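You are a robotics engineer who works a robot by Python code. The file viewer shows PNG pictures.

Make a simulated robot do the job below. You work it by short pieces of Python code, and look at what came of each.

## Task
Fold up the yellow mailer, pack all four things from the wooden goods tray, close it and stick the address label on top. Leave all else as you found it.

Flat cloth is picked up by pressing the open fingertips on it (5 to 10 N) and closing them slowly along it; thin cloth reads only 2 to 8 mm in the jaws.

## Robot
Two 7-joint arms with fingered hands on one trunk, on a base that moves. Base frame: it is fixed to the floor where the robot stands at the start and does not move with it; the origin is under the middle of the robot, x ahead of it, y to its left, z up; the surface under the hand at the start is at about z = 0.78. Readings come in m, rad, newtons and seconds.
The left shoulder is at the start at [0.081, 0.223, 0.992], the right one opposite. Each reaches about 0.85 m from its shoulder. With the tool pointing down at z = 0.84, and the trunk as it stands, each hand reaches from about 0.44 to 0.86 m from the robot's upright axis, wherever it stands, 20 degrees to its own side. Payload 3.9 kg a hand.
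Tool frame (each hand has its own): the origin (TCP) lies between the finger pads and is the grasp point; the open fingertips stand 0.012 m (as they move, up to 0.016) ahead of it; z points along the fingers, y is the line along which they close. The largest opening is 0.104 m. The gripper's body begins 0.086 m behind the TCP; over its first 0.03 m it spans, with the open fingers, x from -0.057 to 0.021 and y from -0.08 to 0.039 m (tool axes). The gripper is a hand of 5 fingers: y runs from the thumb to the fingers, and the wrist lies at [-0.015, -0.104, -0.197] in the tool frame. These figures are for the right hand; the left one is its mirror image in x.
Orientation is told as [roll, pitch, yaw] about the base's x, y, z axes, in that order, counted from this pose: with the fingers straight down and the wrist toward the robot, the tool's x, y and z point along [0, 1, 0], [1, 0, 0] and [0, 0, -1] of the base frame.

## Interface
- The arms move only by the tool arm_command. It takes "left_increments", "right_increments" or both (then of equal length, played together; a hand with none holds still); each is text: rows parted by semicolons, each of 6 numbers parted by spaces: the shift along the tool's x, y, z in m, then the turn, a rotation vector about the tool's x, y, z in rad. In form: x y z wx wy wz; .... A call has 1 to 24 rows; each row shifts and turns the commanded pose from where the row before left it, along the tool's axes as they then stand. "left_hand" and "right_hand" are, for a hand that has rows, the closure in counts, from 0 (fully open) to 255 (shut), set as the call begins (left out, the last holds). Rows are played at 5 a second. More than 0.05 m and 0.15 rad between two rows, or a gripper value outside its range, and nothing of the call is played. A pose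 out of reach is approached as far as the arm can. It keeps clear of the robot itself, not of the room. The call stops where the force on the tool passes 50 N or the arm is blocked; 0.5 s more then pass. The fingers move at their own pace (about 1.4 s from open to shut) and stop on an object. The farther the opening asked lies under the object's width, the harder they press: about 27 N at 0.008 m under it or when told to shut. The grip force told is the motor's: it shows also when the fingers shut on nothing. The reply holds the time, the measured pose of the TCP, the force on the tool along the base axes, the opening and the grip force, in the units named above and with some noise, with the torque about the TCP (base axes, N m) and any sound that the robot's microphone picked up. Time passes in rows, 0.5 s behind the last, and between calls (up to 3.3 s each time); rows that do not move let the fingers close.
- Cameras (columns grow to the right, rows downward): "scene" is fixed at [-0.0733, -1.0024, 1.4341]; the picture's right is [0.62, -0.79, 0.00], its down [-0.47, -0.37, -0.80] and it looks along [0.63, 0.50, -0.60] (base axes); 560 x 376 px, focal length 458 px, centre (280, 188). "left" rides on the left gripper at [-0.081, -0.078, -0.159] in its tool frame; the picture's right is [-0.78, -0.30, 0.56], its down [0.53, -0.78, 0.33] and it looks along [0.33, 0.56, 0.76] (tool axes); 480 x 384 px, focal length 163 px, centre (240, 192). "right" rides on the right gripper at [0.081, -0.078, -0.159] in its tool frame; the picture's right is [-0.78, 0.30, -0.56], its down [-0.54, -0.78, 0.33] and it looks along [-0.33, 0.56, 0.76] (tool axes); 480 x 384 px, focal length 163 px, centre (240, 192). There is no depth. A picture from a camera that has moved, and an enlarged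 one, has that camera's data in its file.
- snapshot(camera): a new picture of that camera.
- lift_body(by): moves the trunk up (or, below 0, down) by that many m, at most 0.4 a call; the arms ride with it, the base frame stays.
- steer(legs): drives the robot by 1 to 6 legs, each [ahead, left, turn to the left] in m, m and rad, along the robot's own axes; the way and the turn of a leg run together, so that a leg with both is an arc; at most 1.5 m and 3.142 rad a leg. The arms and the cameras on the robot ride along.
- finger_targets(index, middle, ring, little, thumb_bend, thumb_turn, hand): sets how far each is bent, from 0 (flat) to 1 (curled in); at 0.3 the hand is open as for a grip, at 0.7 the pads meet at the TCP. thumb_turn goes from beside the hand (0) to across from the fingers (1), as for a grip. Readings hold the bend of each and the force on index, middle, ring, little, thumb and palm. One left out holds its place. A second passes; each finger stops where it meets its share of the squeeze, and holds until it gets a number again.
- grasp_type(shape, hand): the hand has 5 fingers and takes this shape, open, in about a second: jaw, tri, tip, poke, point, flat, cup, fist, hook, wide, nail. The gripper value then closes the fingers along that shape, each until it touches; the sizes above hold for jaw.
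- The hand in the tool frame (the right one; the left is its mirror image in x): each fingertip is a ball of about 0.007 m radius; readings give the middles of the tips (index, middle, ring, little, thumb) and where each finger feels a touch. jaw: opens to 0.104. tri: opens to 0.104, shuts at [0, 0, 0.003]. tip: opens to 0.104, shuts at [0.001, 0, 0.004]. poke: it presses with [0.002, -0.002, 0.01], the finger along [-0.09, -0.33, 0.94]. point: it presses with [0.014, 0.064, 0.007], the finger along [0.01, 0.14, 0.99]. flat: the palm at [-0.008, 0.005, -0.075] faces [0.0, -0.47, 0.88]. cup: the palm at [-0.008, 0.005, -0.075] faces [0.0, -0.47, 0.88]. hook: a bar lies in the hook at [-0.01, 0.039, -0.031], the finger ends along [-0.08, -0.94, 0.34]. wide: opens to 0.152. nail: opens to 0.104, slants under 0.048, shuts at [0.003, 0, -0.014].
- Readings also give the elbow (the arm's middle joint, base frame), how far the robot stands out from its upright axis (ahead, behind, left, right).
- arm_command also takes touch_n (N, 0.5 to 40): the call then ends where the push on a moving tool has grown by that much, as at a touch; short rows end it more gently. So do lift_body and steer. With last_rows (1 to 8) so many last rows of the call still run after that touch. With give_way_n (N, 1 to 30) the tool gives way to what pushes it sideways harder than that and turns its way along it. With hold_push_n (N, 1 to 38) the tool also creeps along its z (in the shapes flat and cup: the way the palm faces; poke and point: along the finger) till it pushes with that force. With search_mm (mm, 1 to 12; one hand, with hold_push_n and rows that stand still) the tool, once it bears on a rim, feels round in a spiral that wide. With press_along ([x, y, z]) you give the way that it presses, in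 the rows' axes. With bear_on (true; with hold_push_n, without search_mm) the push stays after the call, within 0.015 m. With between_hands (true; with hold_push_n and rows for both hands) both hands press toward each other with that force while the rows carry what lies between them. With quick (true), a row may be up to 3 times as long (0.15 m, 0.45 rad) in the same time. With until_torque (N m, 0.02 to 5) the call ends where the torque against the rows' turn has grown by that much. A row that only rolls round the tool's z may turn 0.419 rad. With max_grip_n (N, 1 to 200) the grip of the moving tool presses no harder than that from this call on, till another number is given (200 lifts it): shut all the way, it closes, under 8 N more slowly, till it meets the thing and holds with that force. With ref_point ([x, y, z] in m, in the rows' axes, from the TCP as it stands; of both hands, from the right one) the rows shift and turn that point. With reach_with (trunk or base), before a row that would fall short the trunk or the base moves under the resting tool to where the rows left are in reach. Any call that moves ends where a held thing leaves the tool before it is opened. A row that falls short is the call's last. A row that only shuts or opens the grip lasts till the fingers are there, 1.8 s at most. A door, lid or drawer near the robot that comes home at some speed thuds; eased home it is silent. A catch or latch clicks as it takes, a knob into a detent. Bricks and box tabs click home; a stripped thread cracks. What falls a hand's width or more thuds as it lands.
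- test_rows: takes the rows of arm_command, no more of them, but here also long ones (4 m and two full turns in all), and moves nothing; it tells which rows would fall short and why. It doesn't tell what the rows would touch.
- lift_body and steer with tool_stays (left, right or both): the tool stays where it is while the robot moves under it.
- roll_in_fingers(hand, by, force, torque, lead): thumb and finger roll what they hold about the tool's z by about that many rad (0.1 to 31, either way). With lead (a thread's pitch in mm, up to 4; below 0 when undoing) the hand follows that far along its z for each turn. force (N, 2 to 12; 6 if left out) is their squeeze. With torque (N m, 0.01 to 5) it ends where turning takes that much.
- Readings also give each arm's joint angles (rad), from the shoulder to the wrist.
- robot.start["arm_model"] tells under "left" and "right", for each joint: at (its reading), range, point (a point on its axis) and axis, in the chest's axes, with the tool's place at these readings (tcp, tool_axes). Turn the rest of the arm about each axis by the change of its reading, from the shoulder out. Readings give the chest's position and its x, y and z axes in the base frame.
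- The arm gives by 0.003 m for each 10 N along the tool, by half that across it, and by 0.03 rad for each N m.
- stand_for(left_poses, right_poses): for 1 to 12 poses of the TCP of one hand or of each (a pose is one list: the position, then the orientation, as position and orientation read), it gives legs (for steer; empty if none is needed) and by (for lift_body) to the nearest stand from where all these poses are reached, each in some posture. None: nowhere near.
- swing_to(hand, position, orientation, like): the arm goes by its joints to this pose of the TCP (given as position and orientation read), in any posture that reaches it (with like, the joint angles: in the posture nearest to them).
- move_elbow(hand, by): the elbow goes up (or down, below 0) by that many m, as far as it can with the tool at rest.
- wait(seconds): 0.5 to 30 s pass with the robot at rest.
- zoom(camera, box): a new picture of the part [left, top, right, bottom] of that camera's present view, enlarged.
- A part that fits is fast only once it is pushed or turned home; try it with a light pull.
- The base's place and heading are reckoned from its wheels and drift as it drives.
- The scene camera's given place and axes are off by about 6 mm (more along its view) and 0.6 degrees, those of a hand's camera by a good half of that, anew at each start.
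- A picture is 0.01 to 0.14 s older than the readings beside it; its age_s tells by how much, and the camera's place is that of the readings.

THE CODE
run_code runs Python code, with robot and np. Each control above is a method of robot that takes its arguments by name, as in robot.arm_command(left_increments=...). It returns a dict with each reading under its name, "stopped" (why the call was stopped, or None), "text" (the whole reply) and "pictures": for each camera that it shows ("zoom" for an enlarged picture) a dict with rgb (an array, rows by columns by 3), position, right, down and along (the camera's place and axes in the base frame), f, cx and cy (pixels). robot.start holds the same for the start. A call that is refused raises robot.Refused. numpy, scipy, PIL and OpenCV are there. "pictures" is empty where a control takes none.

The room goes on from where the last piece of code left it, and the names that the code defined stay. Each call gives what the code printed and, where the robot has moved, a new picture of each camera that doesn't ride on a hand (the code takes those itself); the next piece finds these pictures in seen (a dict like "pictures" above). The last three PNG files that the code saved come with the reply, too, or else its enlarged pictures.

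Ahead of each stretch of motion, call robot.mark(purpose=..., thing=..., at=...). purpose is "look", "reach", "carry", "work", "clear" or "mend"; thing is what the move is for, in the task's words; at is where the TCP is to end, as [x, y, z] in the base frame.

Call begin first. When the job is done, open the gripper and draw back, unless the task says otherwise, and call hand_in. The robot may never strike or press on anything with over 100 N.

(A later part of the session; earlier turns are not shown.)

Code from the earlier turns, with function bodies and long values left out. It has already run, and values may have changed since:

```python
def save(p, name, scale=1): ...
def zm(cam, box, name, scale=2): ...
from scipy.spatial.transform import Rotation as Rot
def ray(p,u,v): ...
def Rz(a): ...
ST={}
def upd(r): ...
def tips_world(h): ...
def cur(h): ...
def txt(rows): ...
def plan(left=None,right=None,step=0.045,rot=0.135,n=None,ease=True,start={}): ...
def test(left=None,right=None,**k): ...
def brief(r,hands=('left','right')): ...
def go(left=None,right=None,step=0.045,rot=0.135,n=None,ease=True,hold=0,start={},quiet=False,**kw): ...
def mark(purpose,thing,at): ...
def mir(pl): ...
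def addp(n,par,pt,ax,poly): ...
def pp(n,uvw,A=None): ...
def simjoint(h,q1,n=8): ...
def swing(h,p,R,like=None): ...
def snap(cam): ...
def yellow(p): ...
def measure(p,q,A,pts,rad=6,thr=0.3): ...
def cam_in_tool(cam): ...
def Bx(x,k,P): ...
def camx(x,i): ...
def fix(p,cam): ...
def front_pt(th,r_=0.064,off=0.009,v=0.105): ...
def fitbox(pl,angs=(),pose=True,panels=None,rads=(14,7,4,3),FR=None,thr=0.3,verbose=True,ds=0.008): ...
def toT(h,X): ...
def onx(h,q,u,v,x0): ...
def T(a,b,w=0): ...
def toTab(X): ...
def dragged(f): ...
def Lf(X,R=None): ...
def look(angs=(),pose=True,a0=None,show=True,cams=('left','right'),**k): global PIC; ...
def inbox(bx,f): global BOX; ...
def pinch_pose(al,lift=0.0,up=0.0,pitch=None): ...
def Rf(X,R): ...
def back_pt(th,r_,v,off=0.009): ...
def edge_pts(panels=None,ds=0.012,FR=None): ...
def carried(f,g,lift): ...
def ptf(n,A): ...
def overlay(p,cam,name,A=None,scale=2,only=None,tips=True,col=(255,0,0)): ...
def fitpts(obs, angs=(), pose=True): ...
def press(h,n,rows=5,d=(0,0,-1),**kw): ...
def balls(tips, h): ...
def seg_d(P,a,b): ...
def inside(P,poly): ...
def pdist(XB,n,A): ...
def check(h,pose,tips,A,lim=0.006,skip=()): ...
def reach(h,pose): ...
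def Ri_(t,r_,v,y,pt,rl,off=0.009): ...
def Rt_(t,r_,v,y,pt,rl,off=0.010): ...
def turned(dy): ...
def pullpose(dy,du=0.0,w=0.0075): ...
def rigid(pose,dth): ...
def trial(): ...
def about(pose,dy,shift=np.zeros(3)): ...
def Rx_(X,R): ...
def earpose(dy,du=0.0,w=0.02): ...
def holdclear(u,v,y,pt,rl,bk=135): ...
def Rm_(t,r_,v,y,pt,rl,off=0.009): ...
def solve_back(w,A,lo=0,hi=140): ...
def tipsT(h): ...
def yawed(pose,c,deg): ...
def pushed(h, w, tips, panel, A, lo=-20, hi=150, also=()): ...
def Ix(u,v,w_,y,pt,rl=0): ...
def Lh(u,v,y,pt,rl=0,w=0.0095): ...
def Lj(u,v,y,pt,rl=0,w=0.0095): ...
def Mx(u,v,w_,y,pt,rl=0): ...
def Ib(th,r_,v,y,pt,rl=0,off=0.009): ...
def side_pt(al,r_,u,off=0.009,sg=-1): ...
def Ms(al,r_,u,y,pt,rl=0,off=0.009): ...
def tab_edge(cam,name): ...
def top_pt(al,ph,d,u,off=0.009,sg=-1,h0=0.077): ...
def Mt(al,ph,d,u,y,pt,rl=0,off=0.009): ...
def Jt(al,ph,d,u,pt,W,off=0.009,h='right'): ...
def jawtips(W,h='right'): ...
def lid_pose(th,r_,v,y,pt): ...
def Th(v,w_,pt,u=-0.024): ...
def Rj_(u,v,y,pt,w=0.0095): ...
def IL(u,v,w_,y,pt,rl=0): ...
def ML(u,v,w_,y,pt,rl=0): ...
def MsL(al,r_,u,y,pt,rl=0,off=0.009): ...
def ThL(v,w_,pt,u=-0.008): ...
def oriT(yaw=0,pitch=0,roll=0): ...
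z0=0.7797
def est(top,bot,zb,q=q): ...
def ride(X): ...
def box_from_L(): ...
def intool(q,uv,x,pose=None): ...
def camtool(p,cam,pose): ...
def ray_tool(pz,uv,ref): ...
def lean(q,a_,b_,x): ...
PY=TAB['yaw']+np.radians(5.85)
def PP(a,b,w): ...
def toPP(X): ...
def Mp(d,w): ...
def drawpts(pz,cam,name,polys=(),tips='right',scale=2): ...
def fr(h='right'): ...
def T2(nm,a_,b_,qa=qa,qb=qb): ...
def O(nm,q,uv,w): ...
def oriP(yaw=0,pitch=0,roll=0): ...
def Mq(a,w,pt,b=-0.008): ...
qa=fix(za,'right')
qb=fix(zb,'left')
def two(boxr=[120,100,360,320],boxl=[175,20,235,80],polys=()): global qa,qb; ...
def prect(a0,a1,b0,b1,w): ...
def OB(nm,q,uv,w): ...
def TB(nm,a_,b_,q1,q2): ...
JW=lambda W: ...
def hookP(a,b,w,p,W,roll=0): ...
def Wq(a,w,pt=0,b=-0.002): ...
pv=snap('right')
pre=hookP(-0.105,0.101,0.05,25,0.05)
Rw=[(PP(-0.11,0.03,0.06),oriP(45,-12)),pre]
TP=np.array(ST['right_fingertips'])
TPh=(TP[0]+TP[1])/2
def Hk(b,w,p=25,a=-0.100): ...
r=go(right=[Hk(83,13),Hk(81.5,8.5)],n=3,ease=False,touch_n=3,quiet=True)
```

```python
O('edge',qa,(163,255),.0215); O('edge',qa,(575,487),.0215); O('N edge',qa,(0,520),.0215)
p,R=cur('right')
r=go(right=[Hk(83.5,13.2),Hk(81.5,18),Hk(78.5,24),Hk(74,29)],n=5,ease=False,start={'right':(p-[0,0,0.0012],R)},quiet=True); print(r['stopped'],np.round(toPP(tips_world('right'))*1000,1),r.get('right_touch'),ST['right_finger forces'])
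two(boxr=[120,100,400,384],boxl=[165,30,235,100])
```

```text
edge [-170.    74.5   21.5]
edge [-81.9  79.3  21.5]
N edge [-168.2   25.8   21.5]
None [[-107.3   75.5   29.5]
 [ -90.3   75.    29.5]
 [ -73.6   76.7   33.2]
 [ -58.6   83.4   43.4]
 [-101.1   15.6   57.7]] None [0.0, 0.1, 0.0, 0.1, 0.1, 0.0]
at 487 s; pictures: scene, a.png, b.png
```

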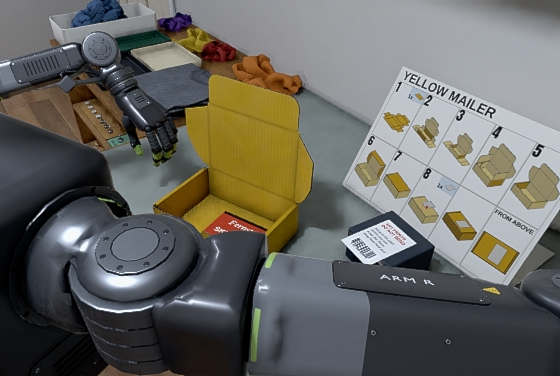

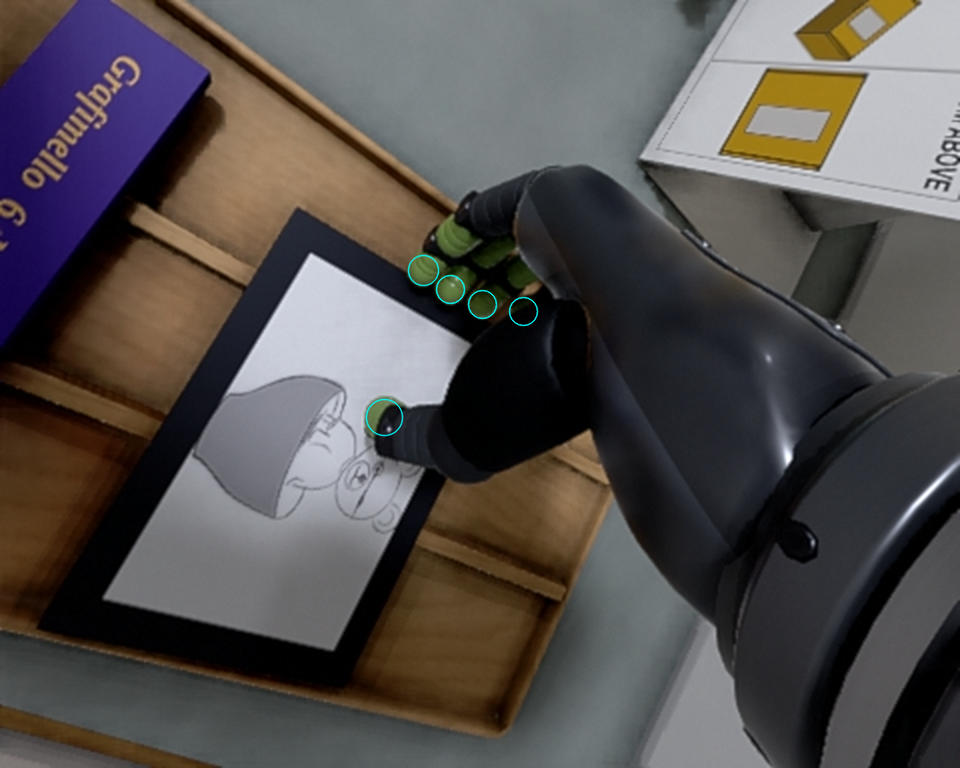

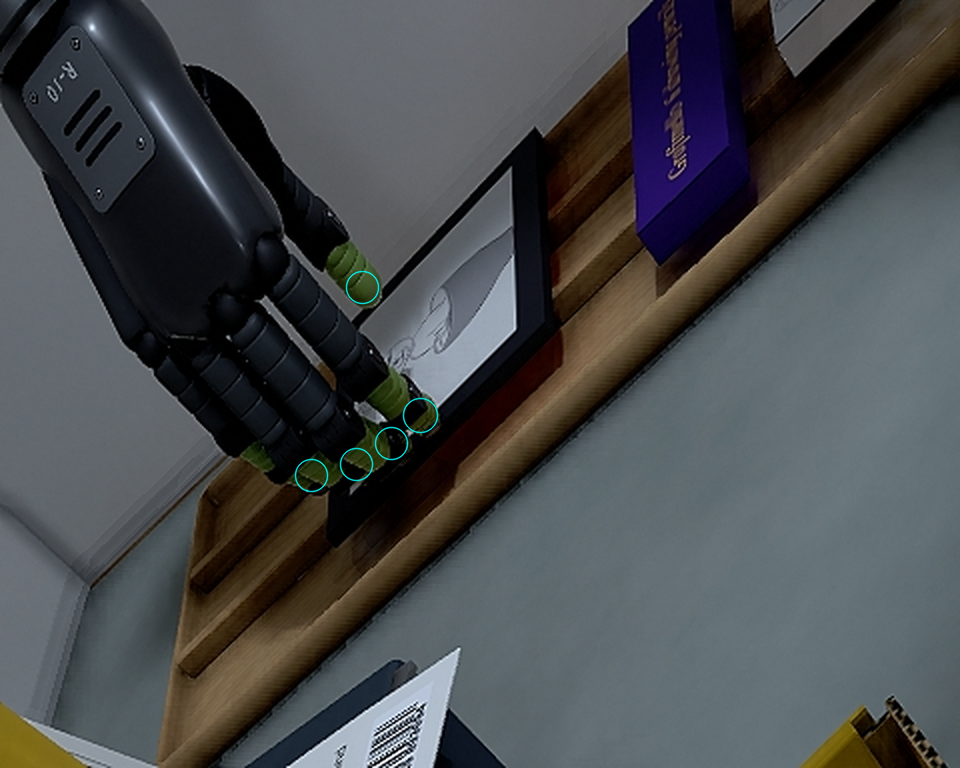

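```python
zc=zm('right',[120,300,250,384],'c.png',2); qc=fix(zc,'right')
O('NL',qa,(298,207),.0215);O('NR',qa,(38,626),.0215);O('FR',qa,(352,683),.0215);O('L edge',qa,(410,275),.0215)
O('rim R in',qa,(420,706),.0147);O('rim R out',qa,(420,722),.0147);O('rim R in',qa,(10,625),.0147);O('rim R out',qa,(10,632),.0147)
O('rail2 l',qa,(120,405),.0157);O('rail2 r',qa,(105,422),.0157);O('rail1 l',qa,(235,257),.0157);O('rail1 r',qa,(228,268),.0157)
```

```text
NL [-168.5   69.5   21.5]
NR [-162.6 -108.    21.5]
FR [ -31.3 -102.    21.5]
L edge [-108.8   71.2   21.5]
rim R in [  17.3 -110.    14.7]
rim R out [  21.8 -117.    14.7]
rim R in [-170.5 -115.1   14.7]
rim R out [-169.1 -117.3   14.7]
rail2 l [-182.2  -32.2   15.7]
rail2 r [-183.2  -39.8   15.7]
rail1 l [-178.    38.    15.7]
rail1 r [-177.9   32.7   15.7]
at 487 s; pictures: c.png
```

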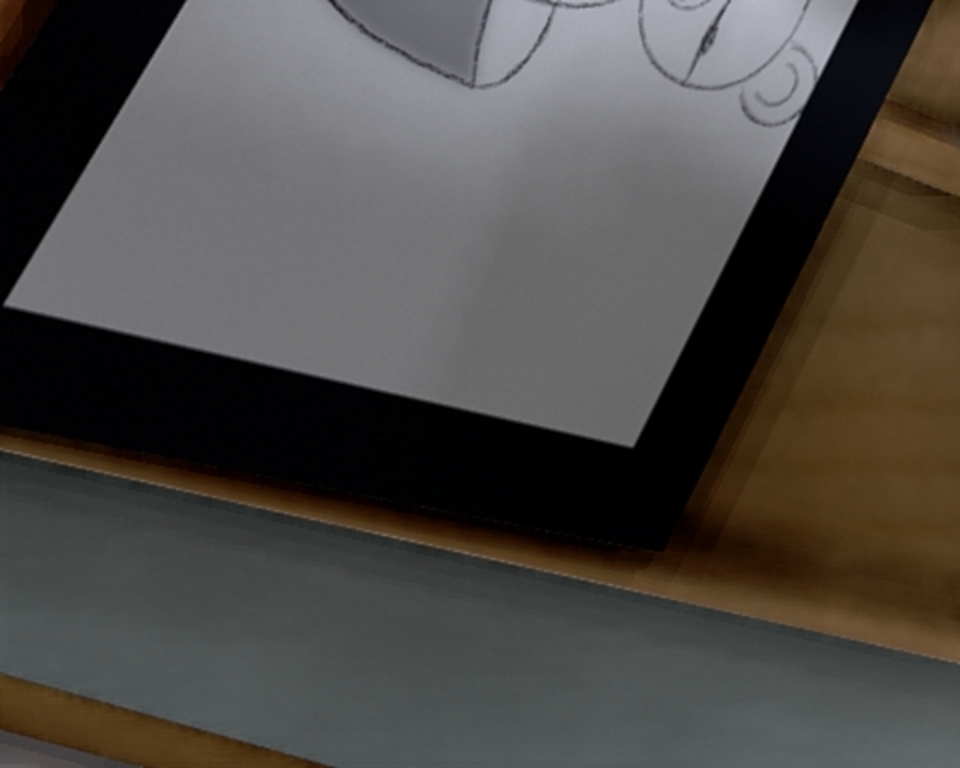

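```python
zl_=zm('left',[172,72,202,98],'c.png',2); ql_=fix(zl_,'left')
```

```text
at 487 s; pictures: c.png
```

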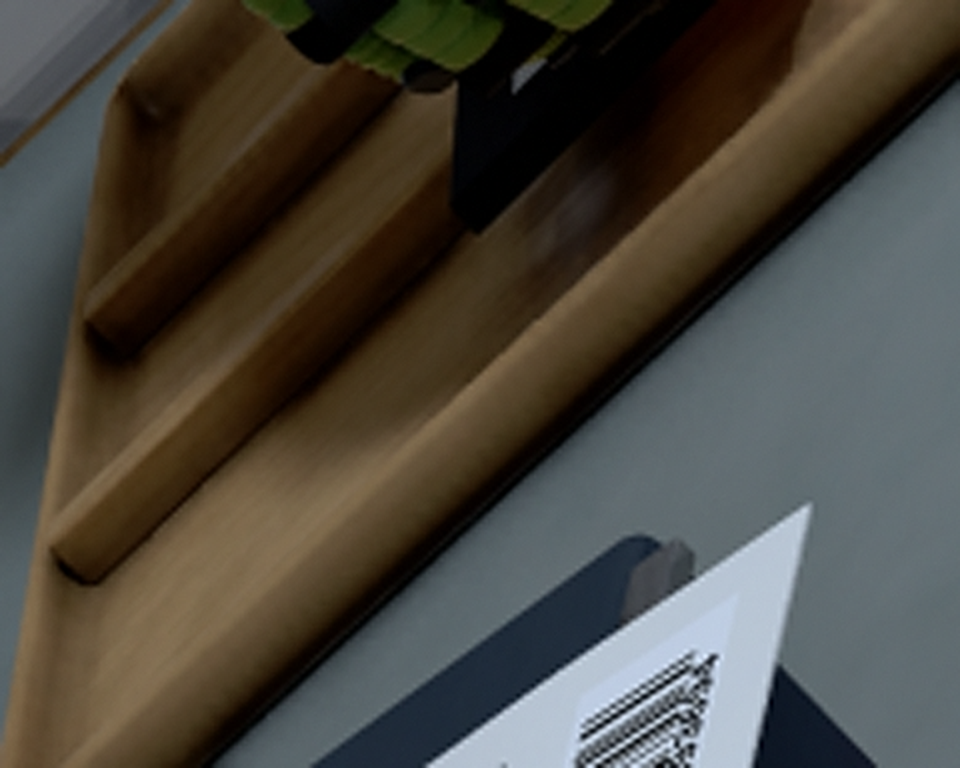

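```python
mark('mend','framed print',PP(-0.1,0.04,0.03))
R_=oriP(90,-3); tgt_=(PP(-0.100,0.083,0.033)-R_@np.array([-0.0025,0.0425,0.004]),R_)
r=go(right=[tgt_],n=4,right_hand=137,quiet=True); print(r['stopped'])
r=upd(robot.finger_targets(thumb_bend=0.0,hand='right')); fr(); print(np.round(toPP(tips_world('right'))*1000,1))
two(boxr=[120,100,400,384],boxl=[165,30,235,100])
```

```text
None
{'bend': [0.43, 0.43, 0.43, 0.43, 0.0, 1.0], 'finger forces': [0.0, 0.1, 0.1, 0.0, 0.1, 0.0], 'gripper_width': 0.1049, 'gripper_force': 0.0, 'touch': [[0.0105, 0.0327, 0.0129], [-0.0107, 0.0542, -0.006], None, None, None], 'mean force': [-0.05, 0.3, -0.12], 'fingertips': [[0.0063, 0.0419, 0.0036], [-0.0104, 0.0419, 0.0043], [-0.027, 0.0423, 0.0002], [-0.043, 0.0437, -0.0133], [-0.0046, -0.0767, -0.0071]]}
[[-108.9   85.3   32.8]
 [ -92.2   85.2   32.2]
 [ -75.6   86.    36.2]
 [ -59.6   88.5   49.6]
 [ -98.1  -32.    53.6]]
at 489 s; pictures: scene, a.png, b.png
```

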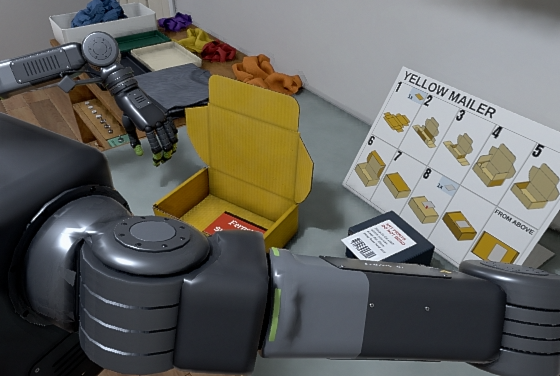

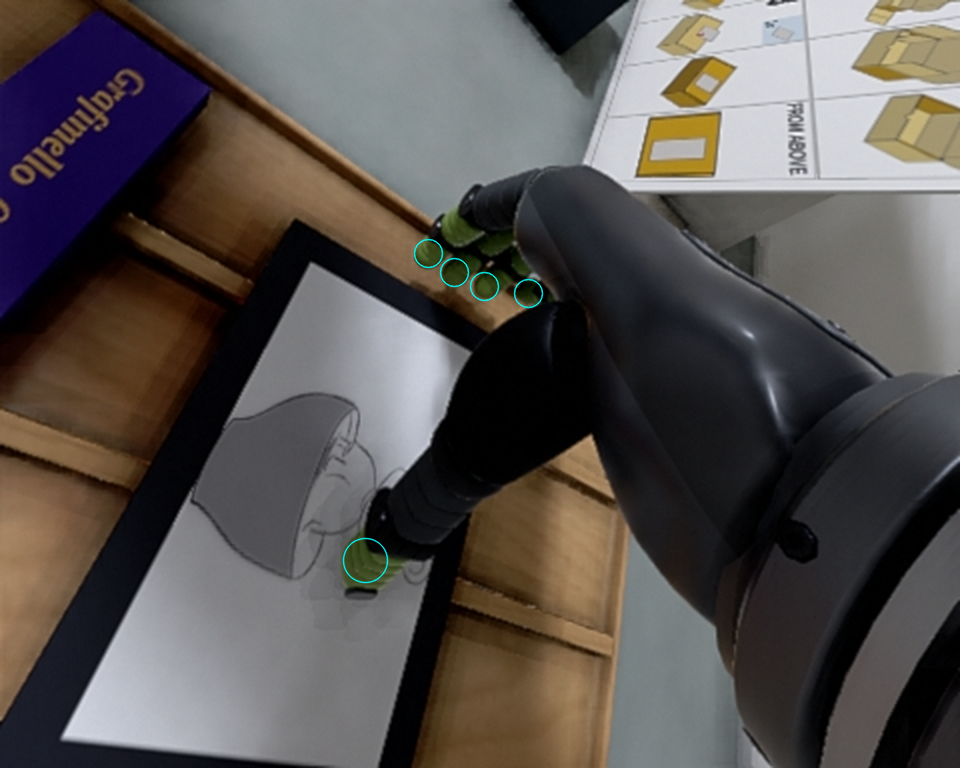

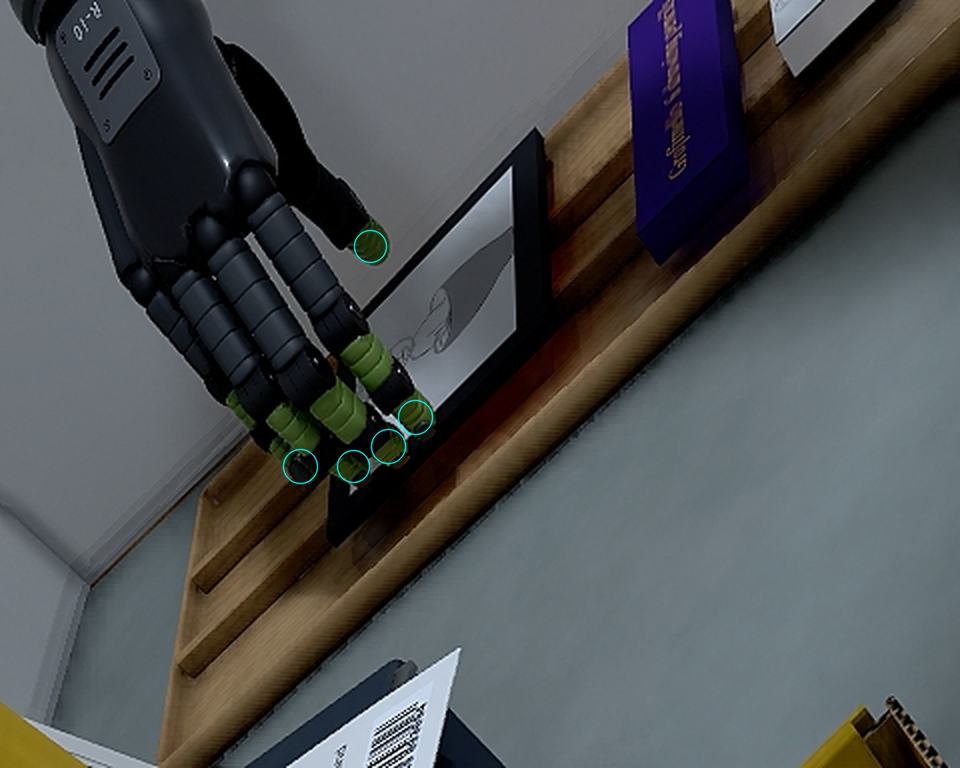

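```python
r=upd(robot.finger_targets(index=0.24,middle=0.355,ring=0.24,little=0.24,hand='right')); TP=np.array(ST['right_fingertips']); print(TP)
def Hm(b,w,p,a=-0.094): R_=oriP(90,-p,0); return (PP(a,b/1000,w/1000)-R_@TP[1],R_)
for p_ in (0,1,2): print(p_,np.round(toPP(Hm(80.5,15,p_)[0]+TP@Hm(80.5,15,p_)[1].T)*1000,1).tolist())
mark('work','framed print',Hm(80.5,15,1)[0])
r=go(right=[Hm(81,21,1),Hm(81,13.5,1)],n=4,touch_n=4,quiet=True); print(r['stopped'],np.round(toPP(tips_world('right'))*1000,1),r.get('right_touch'),ST['right_finger forces'])
two(boxr=[120,100,400,384],boxl=[165,30,235,100])
```

```text
[[ 0.0066  0.0658  0.0004]
 [-0.0113  0.0527  0.0035]
 [-0.028   0.0676 -0.0026]
 [-0.0449  0.0609 -0.0224]
 [-0.0051 -0.0777 -0.0077]]
0 [[-111.9, 93.6, 18.1], [-94.0, 80.5, 15.0], [-77.3, 95.4, 21.1], [-60.4, 88.7, 40.9], [-100.2, -49.9, 26.2]]
1 [[-111.9, 93.7, 17.9], [-94.0, 80.5, 15.0], [-77.3, 95.5, 20.8], [-60.4, 89.2, 40.8], [-100.2, -49.7, 28.5]]
2 [[-111.9, 93.7, 17.6], [-94.0, 80.5, 15.0], [-77.3, 95.6, 20.6], [-60.4, 89.6, 40.6], [-100.2, -49.4, 30.7]]
None [[-109.4  108.5   34.6]
 [ -91.3   95.9   32. ]
 [ -74.6  111.3   36.9]
 [ -57.7  106.3   57.2]
 [ -97.6  -33.    54.3]] None [0.1, 0.0, 0.0, 0.0, 0.0, 0.0]
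at 491 s; pictures: scene, a.png, b.png
```

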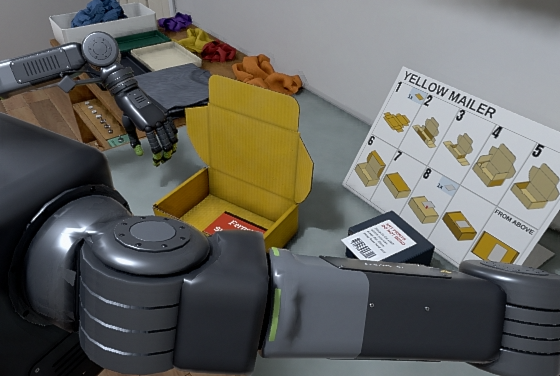

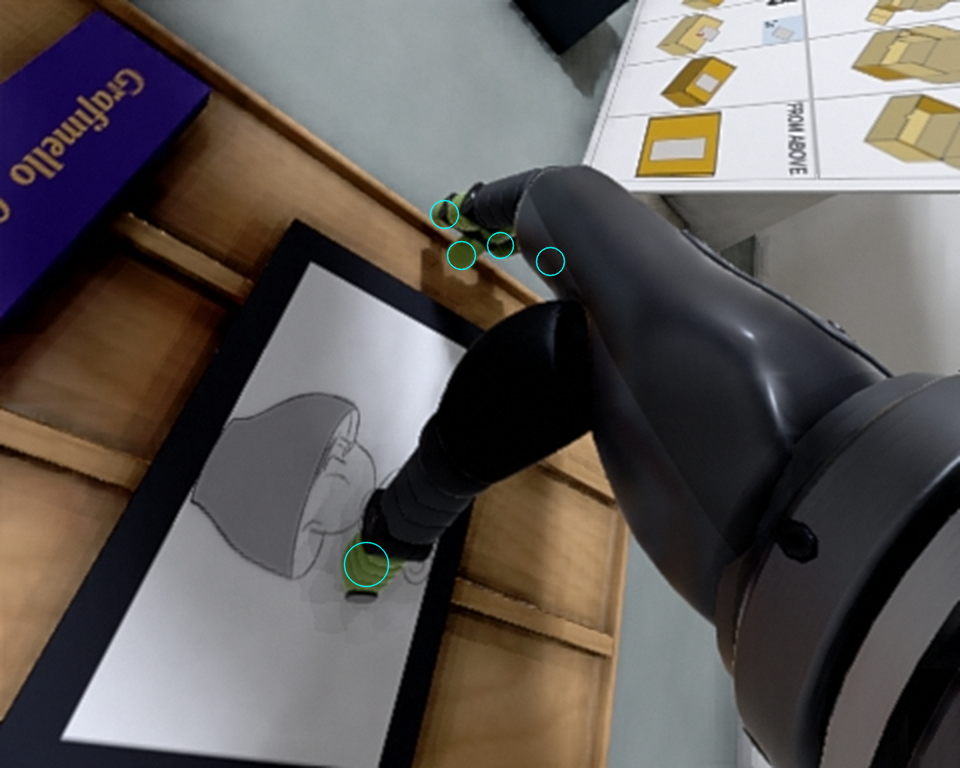

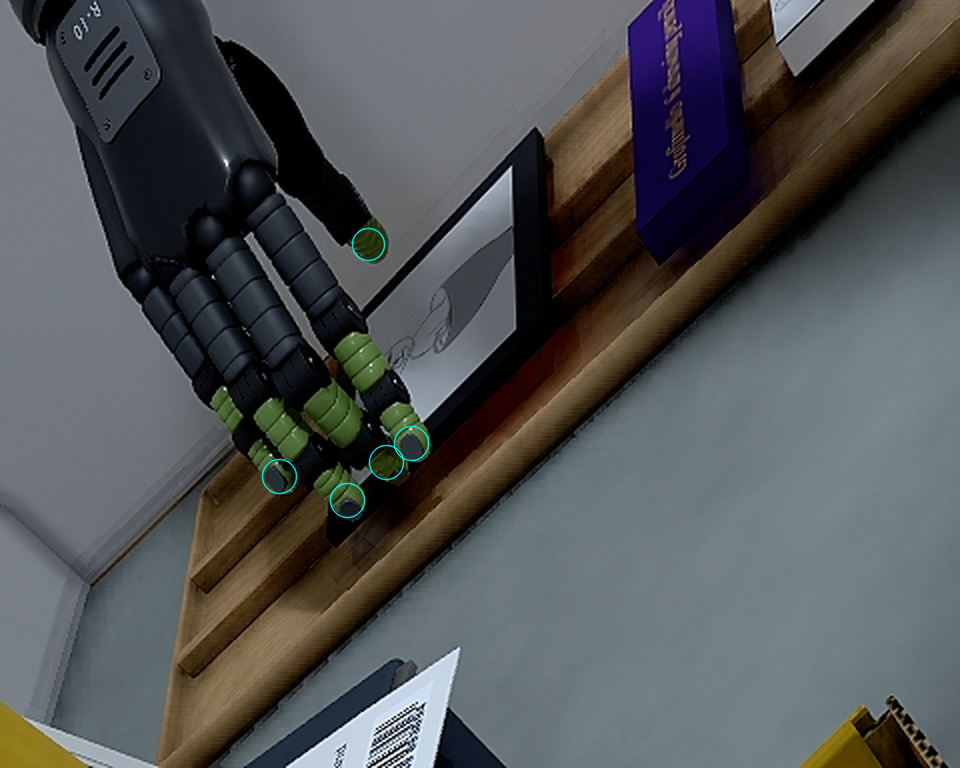

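```python
print(r['text'][-900:]); print(reach('right',cur('right')),reach('right',Hm(81,13.5,1)))
test(right=[Hm(81,21,1),Hm(81,13.5,1)],n=4)
```

```text
02, 0.0]
right_gripper_width: 0.1285
right_gripper_force: 0.0
right_shape: fingers
right_bend: [0.25, 0.35, 0.24, 0.24, 0.0, 0.96]
right_finger forces: [0.1, 0.0, 0.0, 0.0, 0.0, 0.0]
right_fingertips: [[0.0068, 0.065, -0.0001], [-0.0113, 0.0527, 0.0035], [-0.028, 0.0676, -0.0026], [-0.0449, 0.0609, -0.0224], [-0.0051, -0.0777, -0.0077]]
right_joint angles: [1.295, 0.981, -1.918, 0.084, 2.637, -1.67, -2.206]
right_elbow: [0.2691, -1.0028, 1.085]
right hand out of reach, approached as far as the arm can: row 1 (row 1: the arm is stretched; short by 0.005 m and 0.017 rad)
right joints allow a turn about the tool's z of: [0.0, 0.0]
trunk travel left (down, up): [-0.271, 0.121]
robot x, y, heading: [-0.011, -0.5518, 0.149]
stands out: [0.52, 0.383, 0.552, 0.797]
chest position: [-0.0251, -0.5583, 1.1557]
chest axes: [[0.9872, 0.15, -0.0544], [-0.1502, 0.9887, 0.0011], [0.0539, 0.007, 0.9985]]
0.633063069654144 0.6547656679848676
4 rows: right hand would fall short: row 1, 2, 3 (row 1: the arm is stretched; short by 0.004 m and 0.017 rad; the last pose is in reach with the trunk moved by -0.1 m; with reach_with the robot looks for a place from which the rows are in reach)
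right fingertips at the last pose, as now bent (base frame): [[0.469, -1.085, 0.797], [0.484, -1.1, 0.793], [0.504, -1.089, 0.8], [0.519, -1.098, 0.819], [0.455, -1.228, 0.807]]
at 491 s; pictures: scene
```

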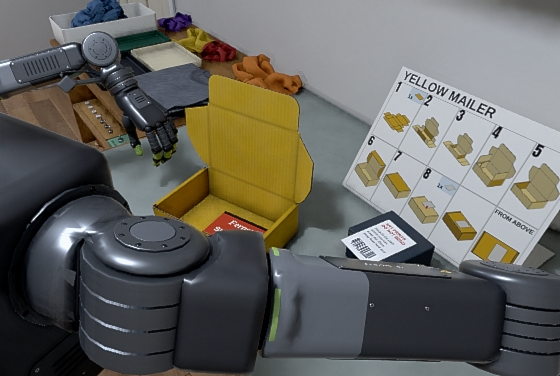

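```python
TP=np.array(ST['right_fingertips'])
def Rh_(p,ro): return Rot.from_rotvec(-np.radians(ro)*(Rz(PY)@[0,1,0])).as_matrix()@oriP(90,-p,0)
def Hm(b,w,p,ro=10,a=-0.104): R_=Rh_(p,ro); return (PP(a,b/1000,w/1000)-R_@TP[1],R_)
print(reach('right',Hm(81,13.5,1.5)),np.round(toPP(Hm(81,15,1.5)[0]+TP@Hm(81,15,1.5)[1].T)*1000,1).tolist())
wps=[Hm(88,30,3,6,-0.099),Hm(81,21,1.5),Hm(81,13.5,1.5)]
r=test(right=wps,n=5)
if 'every row' in r['text']:
    r=go(right=wps[:2],n=3,ease=False,quiet=True); print(r['stopped'],np.round(toPP(tips_world('right'))*1000,1))
    r=go(right=wps[2:],n=3,touch_n=4); print(np.round(toPP(tips_world('right'))*1000,1))
    two(boxr=[120,100,400,384],boxl=[165,30,235,100])
```

```text
0.6201063710787429 [[-122.4, 93.4, 15.1], [-104.0, 81.0, 15.0], [-88.5, 96.1, 23.5], [-75.4, 89.9, 46.1], [-112.6, -49.1, 28.3]]
5 rows: every row is in reach
right fingertips at the last pose, as now bent (base frame): [[0.459, -1.083, 0.794], [0.474, -1.099, 0.793], [0.492, -1.087, 0.803], [0.504, -1.096, 0.825], [0.442, -1.226, 0.807]]
None [[-123.7   93.1   22.6]
 [-105.2   80.8   22.6]
 [ -89.9   96.    31.3]
 [ -76.9   89.8   54. ]
 [-113.3  -49.3   35.4]]
STOPPED: stopped in row 3 (right hand): the force on the tool changed by as much as was asked; the commanded pose now lies on the row's line, as far along as the tool got
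  > right_touch: [-, [-0.0086, 0.0549, 0.0115], -, -, [-0.0015, -0.077, -0.001]]
  > right joints allow a turn about the tool's z of: [1.222, -0.175]
  > stopped in row 3 (right hand): the force on the tool changed by as much as was asked; the commanded pose now lies on the row's line, as far along as the tool got
L tcpB [ -6.7 198.7 125.2] ypr [-91.9   0.2  -0.1] F_B [0.3 0.6 0. ] w 0.0432 ff [0.0, 0.0, 0.0, 0.1, 0.0, 0.0] q [ 1.12  0.93 -1.04  1.67  1.85 -1.37 -1.04]
R tcpB [ -30.1 -669.3   16.9] ypr [73.9 -1.7 -9.9] F_B [-1.1  0.5  2.8] w 0.1285 ff [0.0, 0.4, 0.0, 0.0, 2.0, 0.1] q [ 1.16  1.26 -1.64  0.55  2.58 -1.39 -2.25]
[[-125.4   93.    13.5]
 [-105.8   80.1   13.5]
 [ -90.9   94.6   22.2]
 [ -77.7   88.4   44.8]
 [-117.6  -50.5   26.9]]
at 494 s; pictures: scene, a.png, b.png
```

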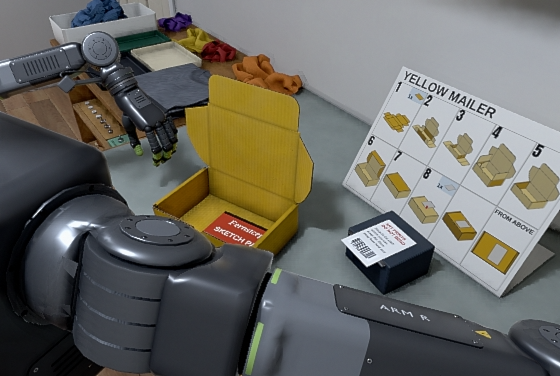

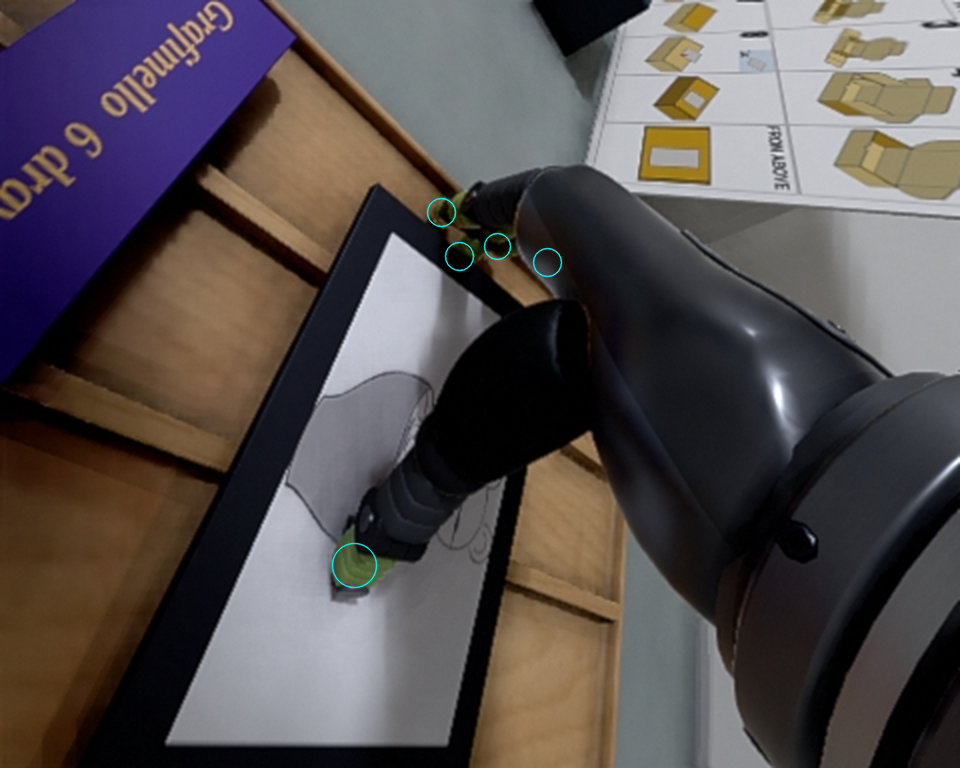

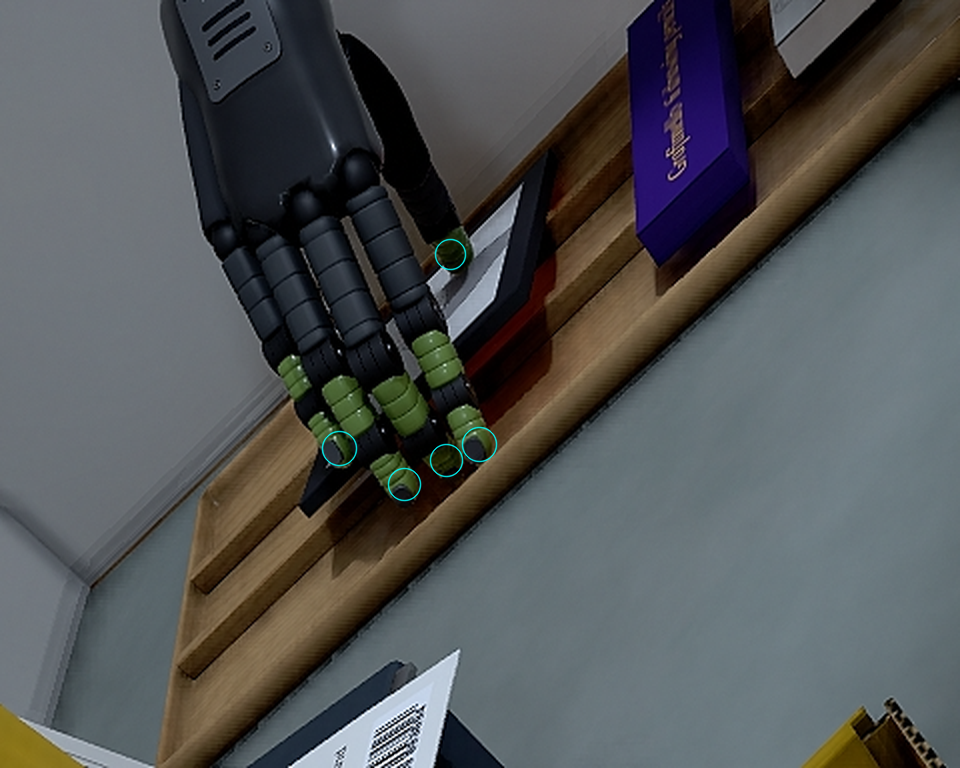

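```python
r=upd(robot.finger_targets(index=0.38,middle=0.45,ring=0.39,little=0.39,hand='right')); fr(); print(r.get('right_touch')); TP=np.array(ST['right_fingertips']); print(np.round(toPP(tips_world('right'))*1000,1))
two(boxr=[170,130,330,300],boxl=[175,40,225,100])
```

```text
{'bend': [0.41, 0.45, 0.39, 0.39, 0.0, 1.0], 'finger forces': [3.7, 0.2, 0.0, 0.1, 0.1, 0.1], 'gripper_width': 0.1106, 'gripper_force': 1.6, 'touch': [[0.0091, 0.0491, 0.011], None, None, None, None], 'mean force': [0.42, -1.3, 5.67], 'fingertips': [[0.0067, 0.0447, 0.0044], [-0.0112, 0.0392, 0.0047], [-0.0282, 0.0483, 0.0005], [-0.0429, 0.0485, -0.0153], [-0.0087, -0.0789, -0.0104]]}
[[0.0091, 0.0491, 0.011], None, None, None, None]
[[-122.2   73.6   11.9]
 [-104.6   68.    14.8]
 [ -88.5   77.    21.7]
 [ -76.7   77.5   39.8]
 [-110.8  -49.8   31.6]]
at 495 s; pictures: scene, a.png, b.png
```

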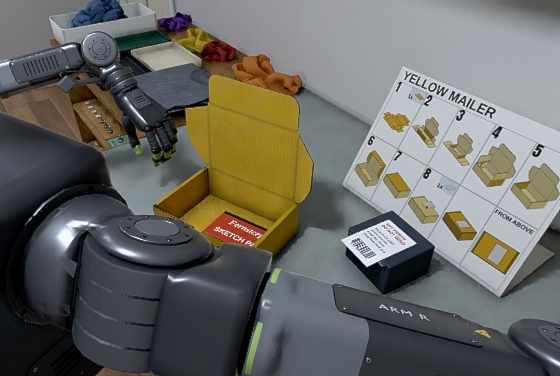

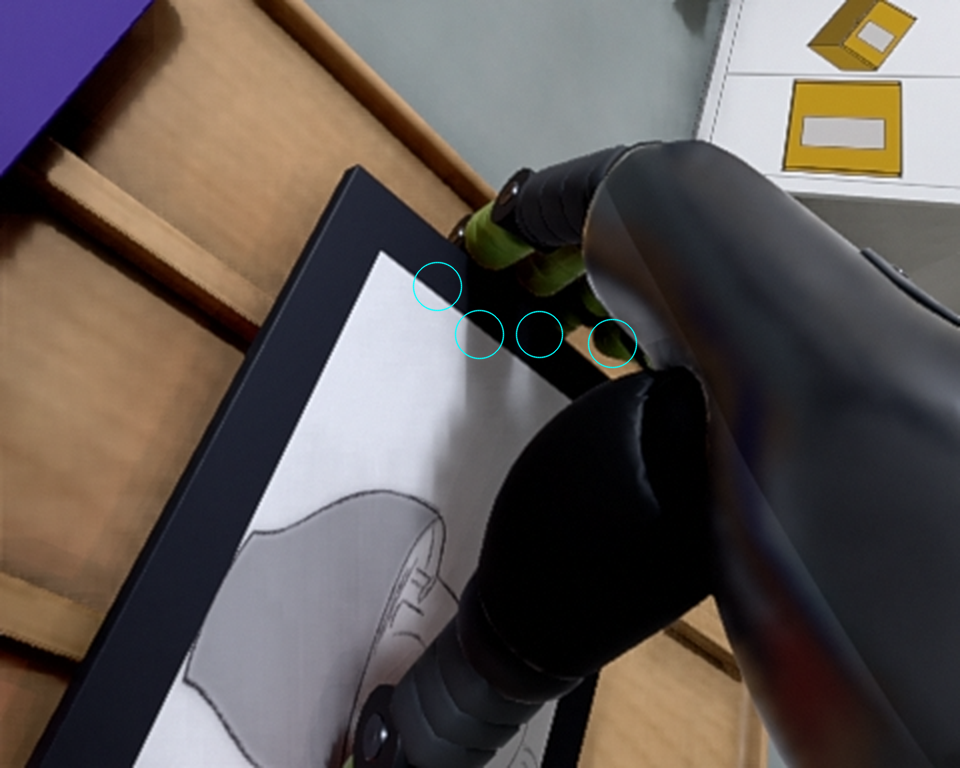

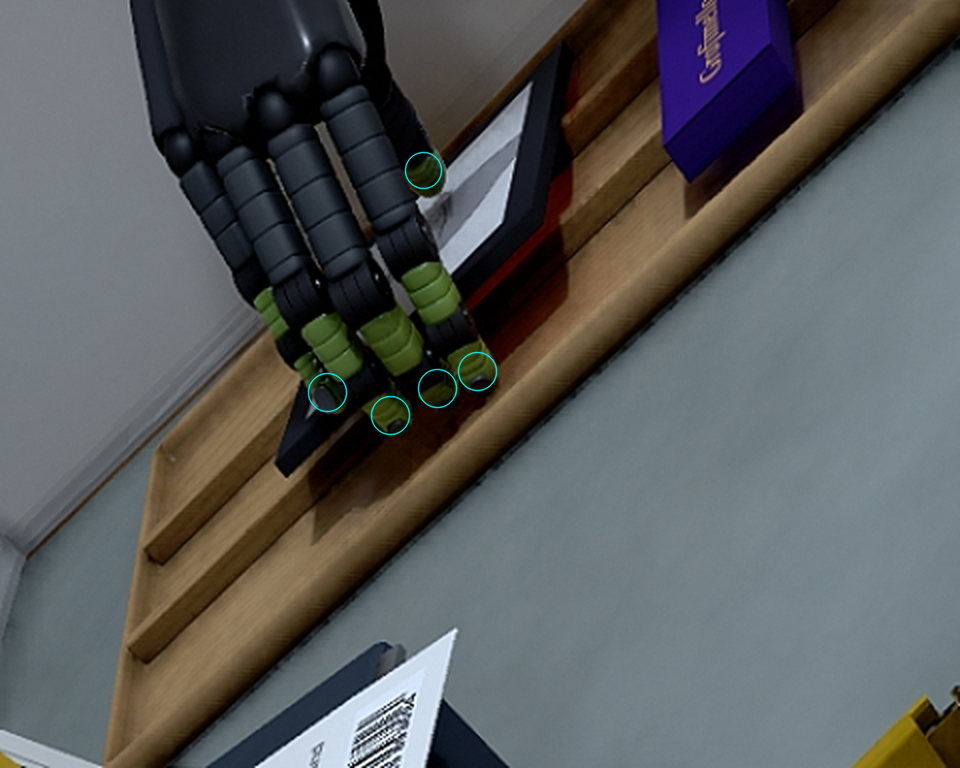

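```python
def arcp(rho,psi,p,ro,a=-0.103): return Hm(-111+rho*np.cos(np.radians(psi)),5.5+rho*np.sin(np.radians(psi)),p,ro,a)
wps=[arcp(178.5,6.5,8,8,-0.1045),arcp(177,12,19,4),arcp(174,18,27,1),arcp(171.5,25,33,0,-0.102),arcp(171,32,38,0,-0.101)]
p,R=cur('right')
r=test(right=wps,step=0.03,rot=0.09)
mark('work','framed print',wps[-1][0])
if 'every row' in r['text']:
    r=go(right=wps,step=0.03,rot=0.09,start={'right':(p-[0,0,0.0015],R)}); print(np.round(toPP(tips_world('right'))*1000,1))
two(boxr=[120,100,400,384],boxl=[140,5,235,100])
```

```text
9 rows: every row is in reach
right fingertips at the last pose, as now bent (base frame): [[0.455, -1.138, 0.871], [0.471, -1.146, 0.875], [0.489, -1.139, 0.872], [0.506, -1.132, 0.883], [0.454, -1.228, 0.959]]
  > right_touch: [-, [-0.0114, 0.0348, 0.0017], -, -, -]
  > right joints allow a turn about the tool's z of: [4.189, -1.571]
L tcpB [ -5.6 198.2 125.4] ypr [-91.9   0.2  -0.1] F_B [-0.5 -0.4 -0.1] w 0.0432 ff [0.1, 0.1, 0.1, 0.1, 0.0, 0.1] q [ 1.12  0.93 -1.04  1.67  1.85 -1.37 -1.04]
R tcpB [ -29.5 -692.5  124. ] ypr [ 74.4 -38.3   0.2] F_B [-0.9  0.2 -0.3] w 0.1112 ff [0.1, 0.4, 0.0, 0.1, 0.0, 0.0] q [ 1.63  1.36 -1.7   1.07  1.61 -1.47 -1.54]
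[[-118.2   40.9   90.7]
 [ -99.4   35.2   95.5]
 [ -84.6   43.    94.3]
 [ -69.1   52.7  105.8]
 [-106.7  -50.2  177.1]]
at 498 s; pictures: scene, a.png, b.png
```

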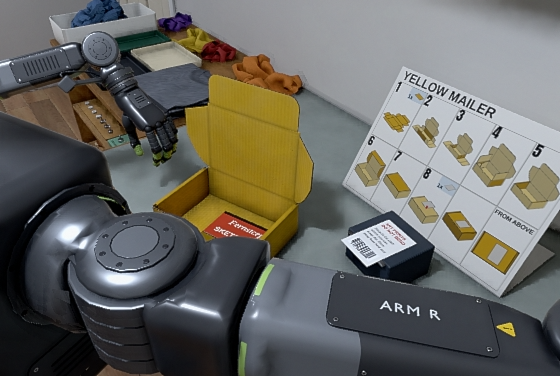

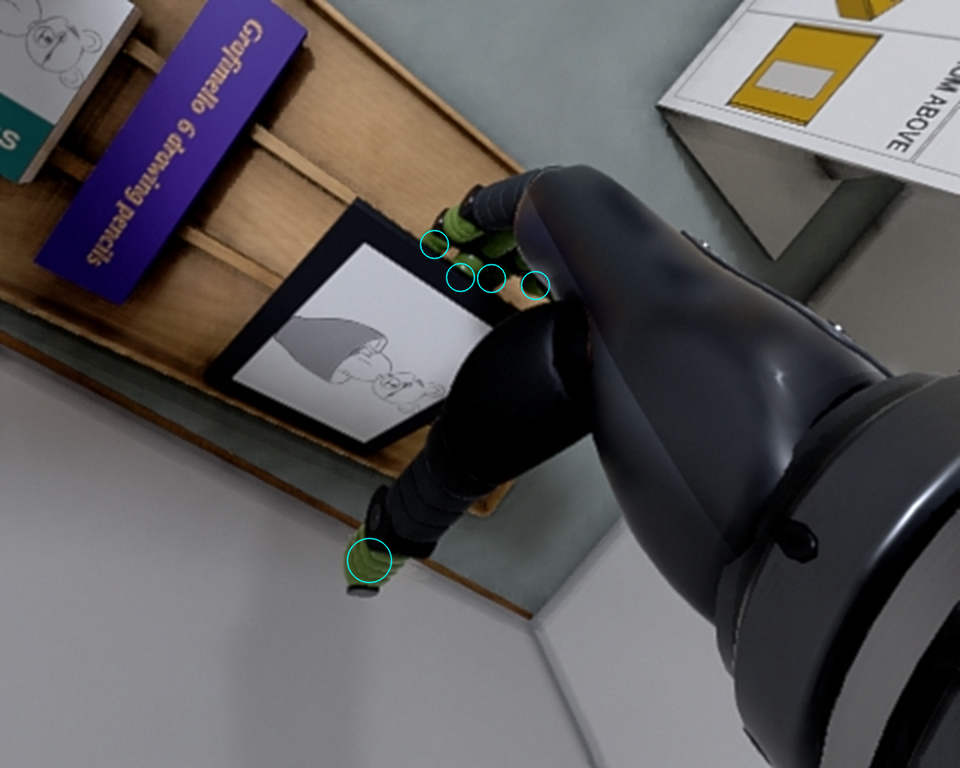

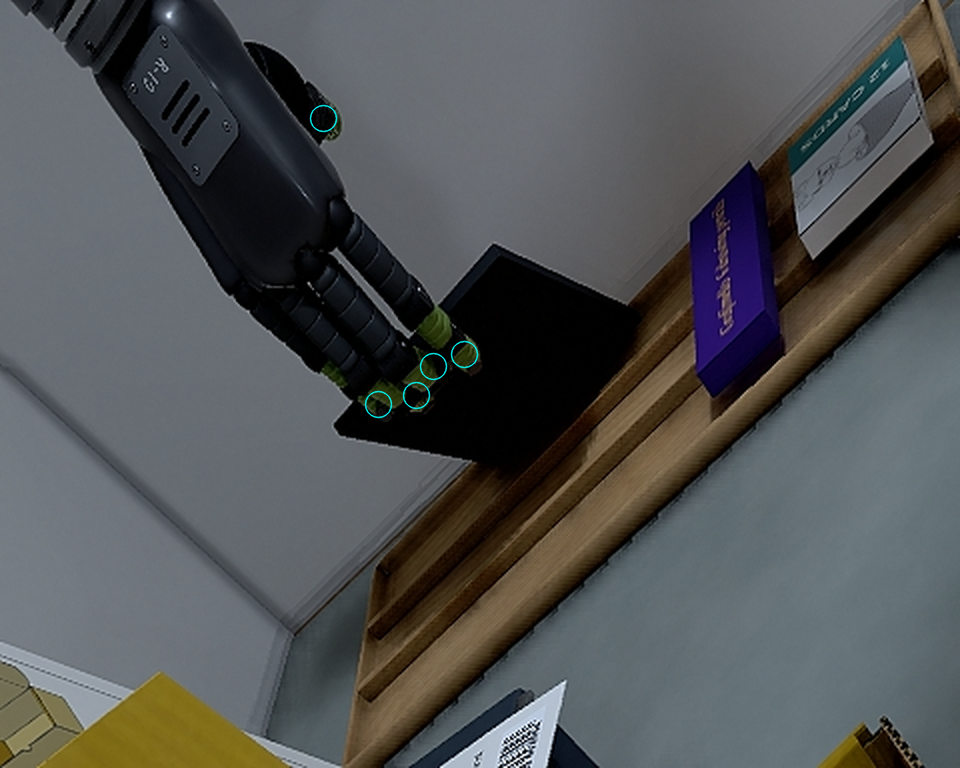

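```python
X1=T2('NL top',(357,198),(496,244),qa,qb)
O('NR top',qa,(204,380),0.011); O('FR top',qa,(368,458),0.011)
o,d=ray(qb,333/2,426/2); t=(toPP(X1)[2]+z0-o[2])/d[2]; print('FL top',np.round(toPP(o+t*d)*1000,1))
P1=toPP(X1)*1000; th=np.arctan2(P1[2]-11,P1[1]+114); print('theta',np.degrees(th),'len',np.hypot(P1[2]-11,P1[1]+114))
m=toPP(tips_world('right'))*1000; print('s from end, n',np.round(np.c_[(m[:,1]-P1[1])*np.cos(th)+(m[:,2]-P1[2])*np.sin(th),-(m[:,1]-P1[1])*np.sin(th)+(m[:,2]-P1[2])*np.cos(th)],1))
```

```text
NL top [-164.8   38.3  110.3] 0.0007
NR top [-162.7 -113.2   11. ]
FR top [ -36.1 -114.5   11. ]
FL top [-33.7  34.2 110.3]
theta 33.08967962144501 len 181.79991493350138
s from end, n [[ -8.5 -17.8]
 [-10.7 -10.6]
 [ -4.8 -15.9]
 [  9.6 -11.6]
 [-37.6 104.3]]
at 498 s; pictures: none, as the robot has not moved
```

```python
mark('reach','framed print',cur('right')[0])
r=upd(robot.finger_targets(thumb_bend=0.47,index=0.46,ring=0.46,little=0.46,hand='right')); fr()
if ST['right_gripper_width']<0.075:
    r=upd(robot.arm_command(right_increments='0 0 0 0 0 0',right_hand=255,max_grip_n=20)); fr(); print(r['stopped'],ST['right_shape'])
    r=upd(robot.wait(seconds=0.5)) if ST['right_gripper_force']<8 else r; fr()
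two(boxr=[120,100,400,384],boxl=[140,5,235,100])
```

```text
{'bend': [0.46, 0.44, 0.46, 0.46, 0.47, 0.99], 'finger forces': [0.3, 0.0, 0.3, 0.1, 0.0, 0.0], 'gripper_width': 0.0617, 'gripper_force': 0.1, 'touch': [None, [-0.0114, 0.0348, 0.0017], None, None, None], 'mean force': [0.14, 0.13, 0.05], 'fingertips': [[0.0057, 0.0382, 0.0045], [-0.0107, 0.0401, 0.0037], [-0.0278, 0.0391, 0.0001], [-0.0421, 0.0409, -0.0116], [0.0019, -0.0381, 0.003]]}
{'bend': [0.7, 0.71, 0.71, 0.71, 0.66, 1.0], 'finger forces': [8.6, 3.4, 2.6, 2.9, 17.5, 0.0], 'gripper_width': 0.0, 'gripper_force': 19.9, 'touch': [[0.0062, -0.0013, 0.0038], [-0.011, -0.0012, 0.0032], [-0.0263, -0.0013, -0.0004], [-0.0426, -0.0004, -0.0123], [-0.0002, -0.008, 0.0042]], 'mean force': [0.13, 0.25, 0.03], 'fingertips': [[0.0063, 0.002, 0.0043], [-0.0111, 0.0028, 0.003], [-0.0269, 0.003, 0.0012], [-0.0421, 0.0036, -0.0103], [-0.0004, -0.0132, 0.0028]]}
None wide
{'bend': [0.7, 0.71, 0.71, 0.71, 0.66, 1.0], 'finger forces': [8.6, 3.4, 2.6, 2.9, 17.5, 0.0], 'gripper_width': 0.0, 'gripper_force': 19.9, 'touch': [[0.0062, -0.0013, 0.0038], [-0.011, -0.0012, 0.0032], [-0.0263, -0.0013, -0.0004], [-0.0426, -0.0004, -0.0123], [-0.0002, -0.008, 0.0042]], 'mean force': [0.13, 0.25, 0.03], 'fingertips': [[0.0063, 0.002, 0.0043], [-0.0111, 0.0028, 0.003], [-0.0269, 0.003, 0.0012], [-0.0421, 0.0036, -0.0103], [-0.0004, -0.0132, 0.0028]]}
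at 502 s; pictures: scene, a.png, b.png
```

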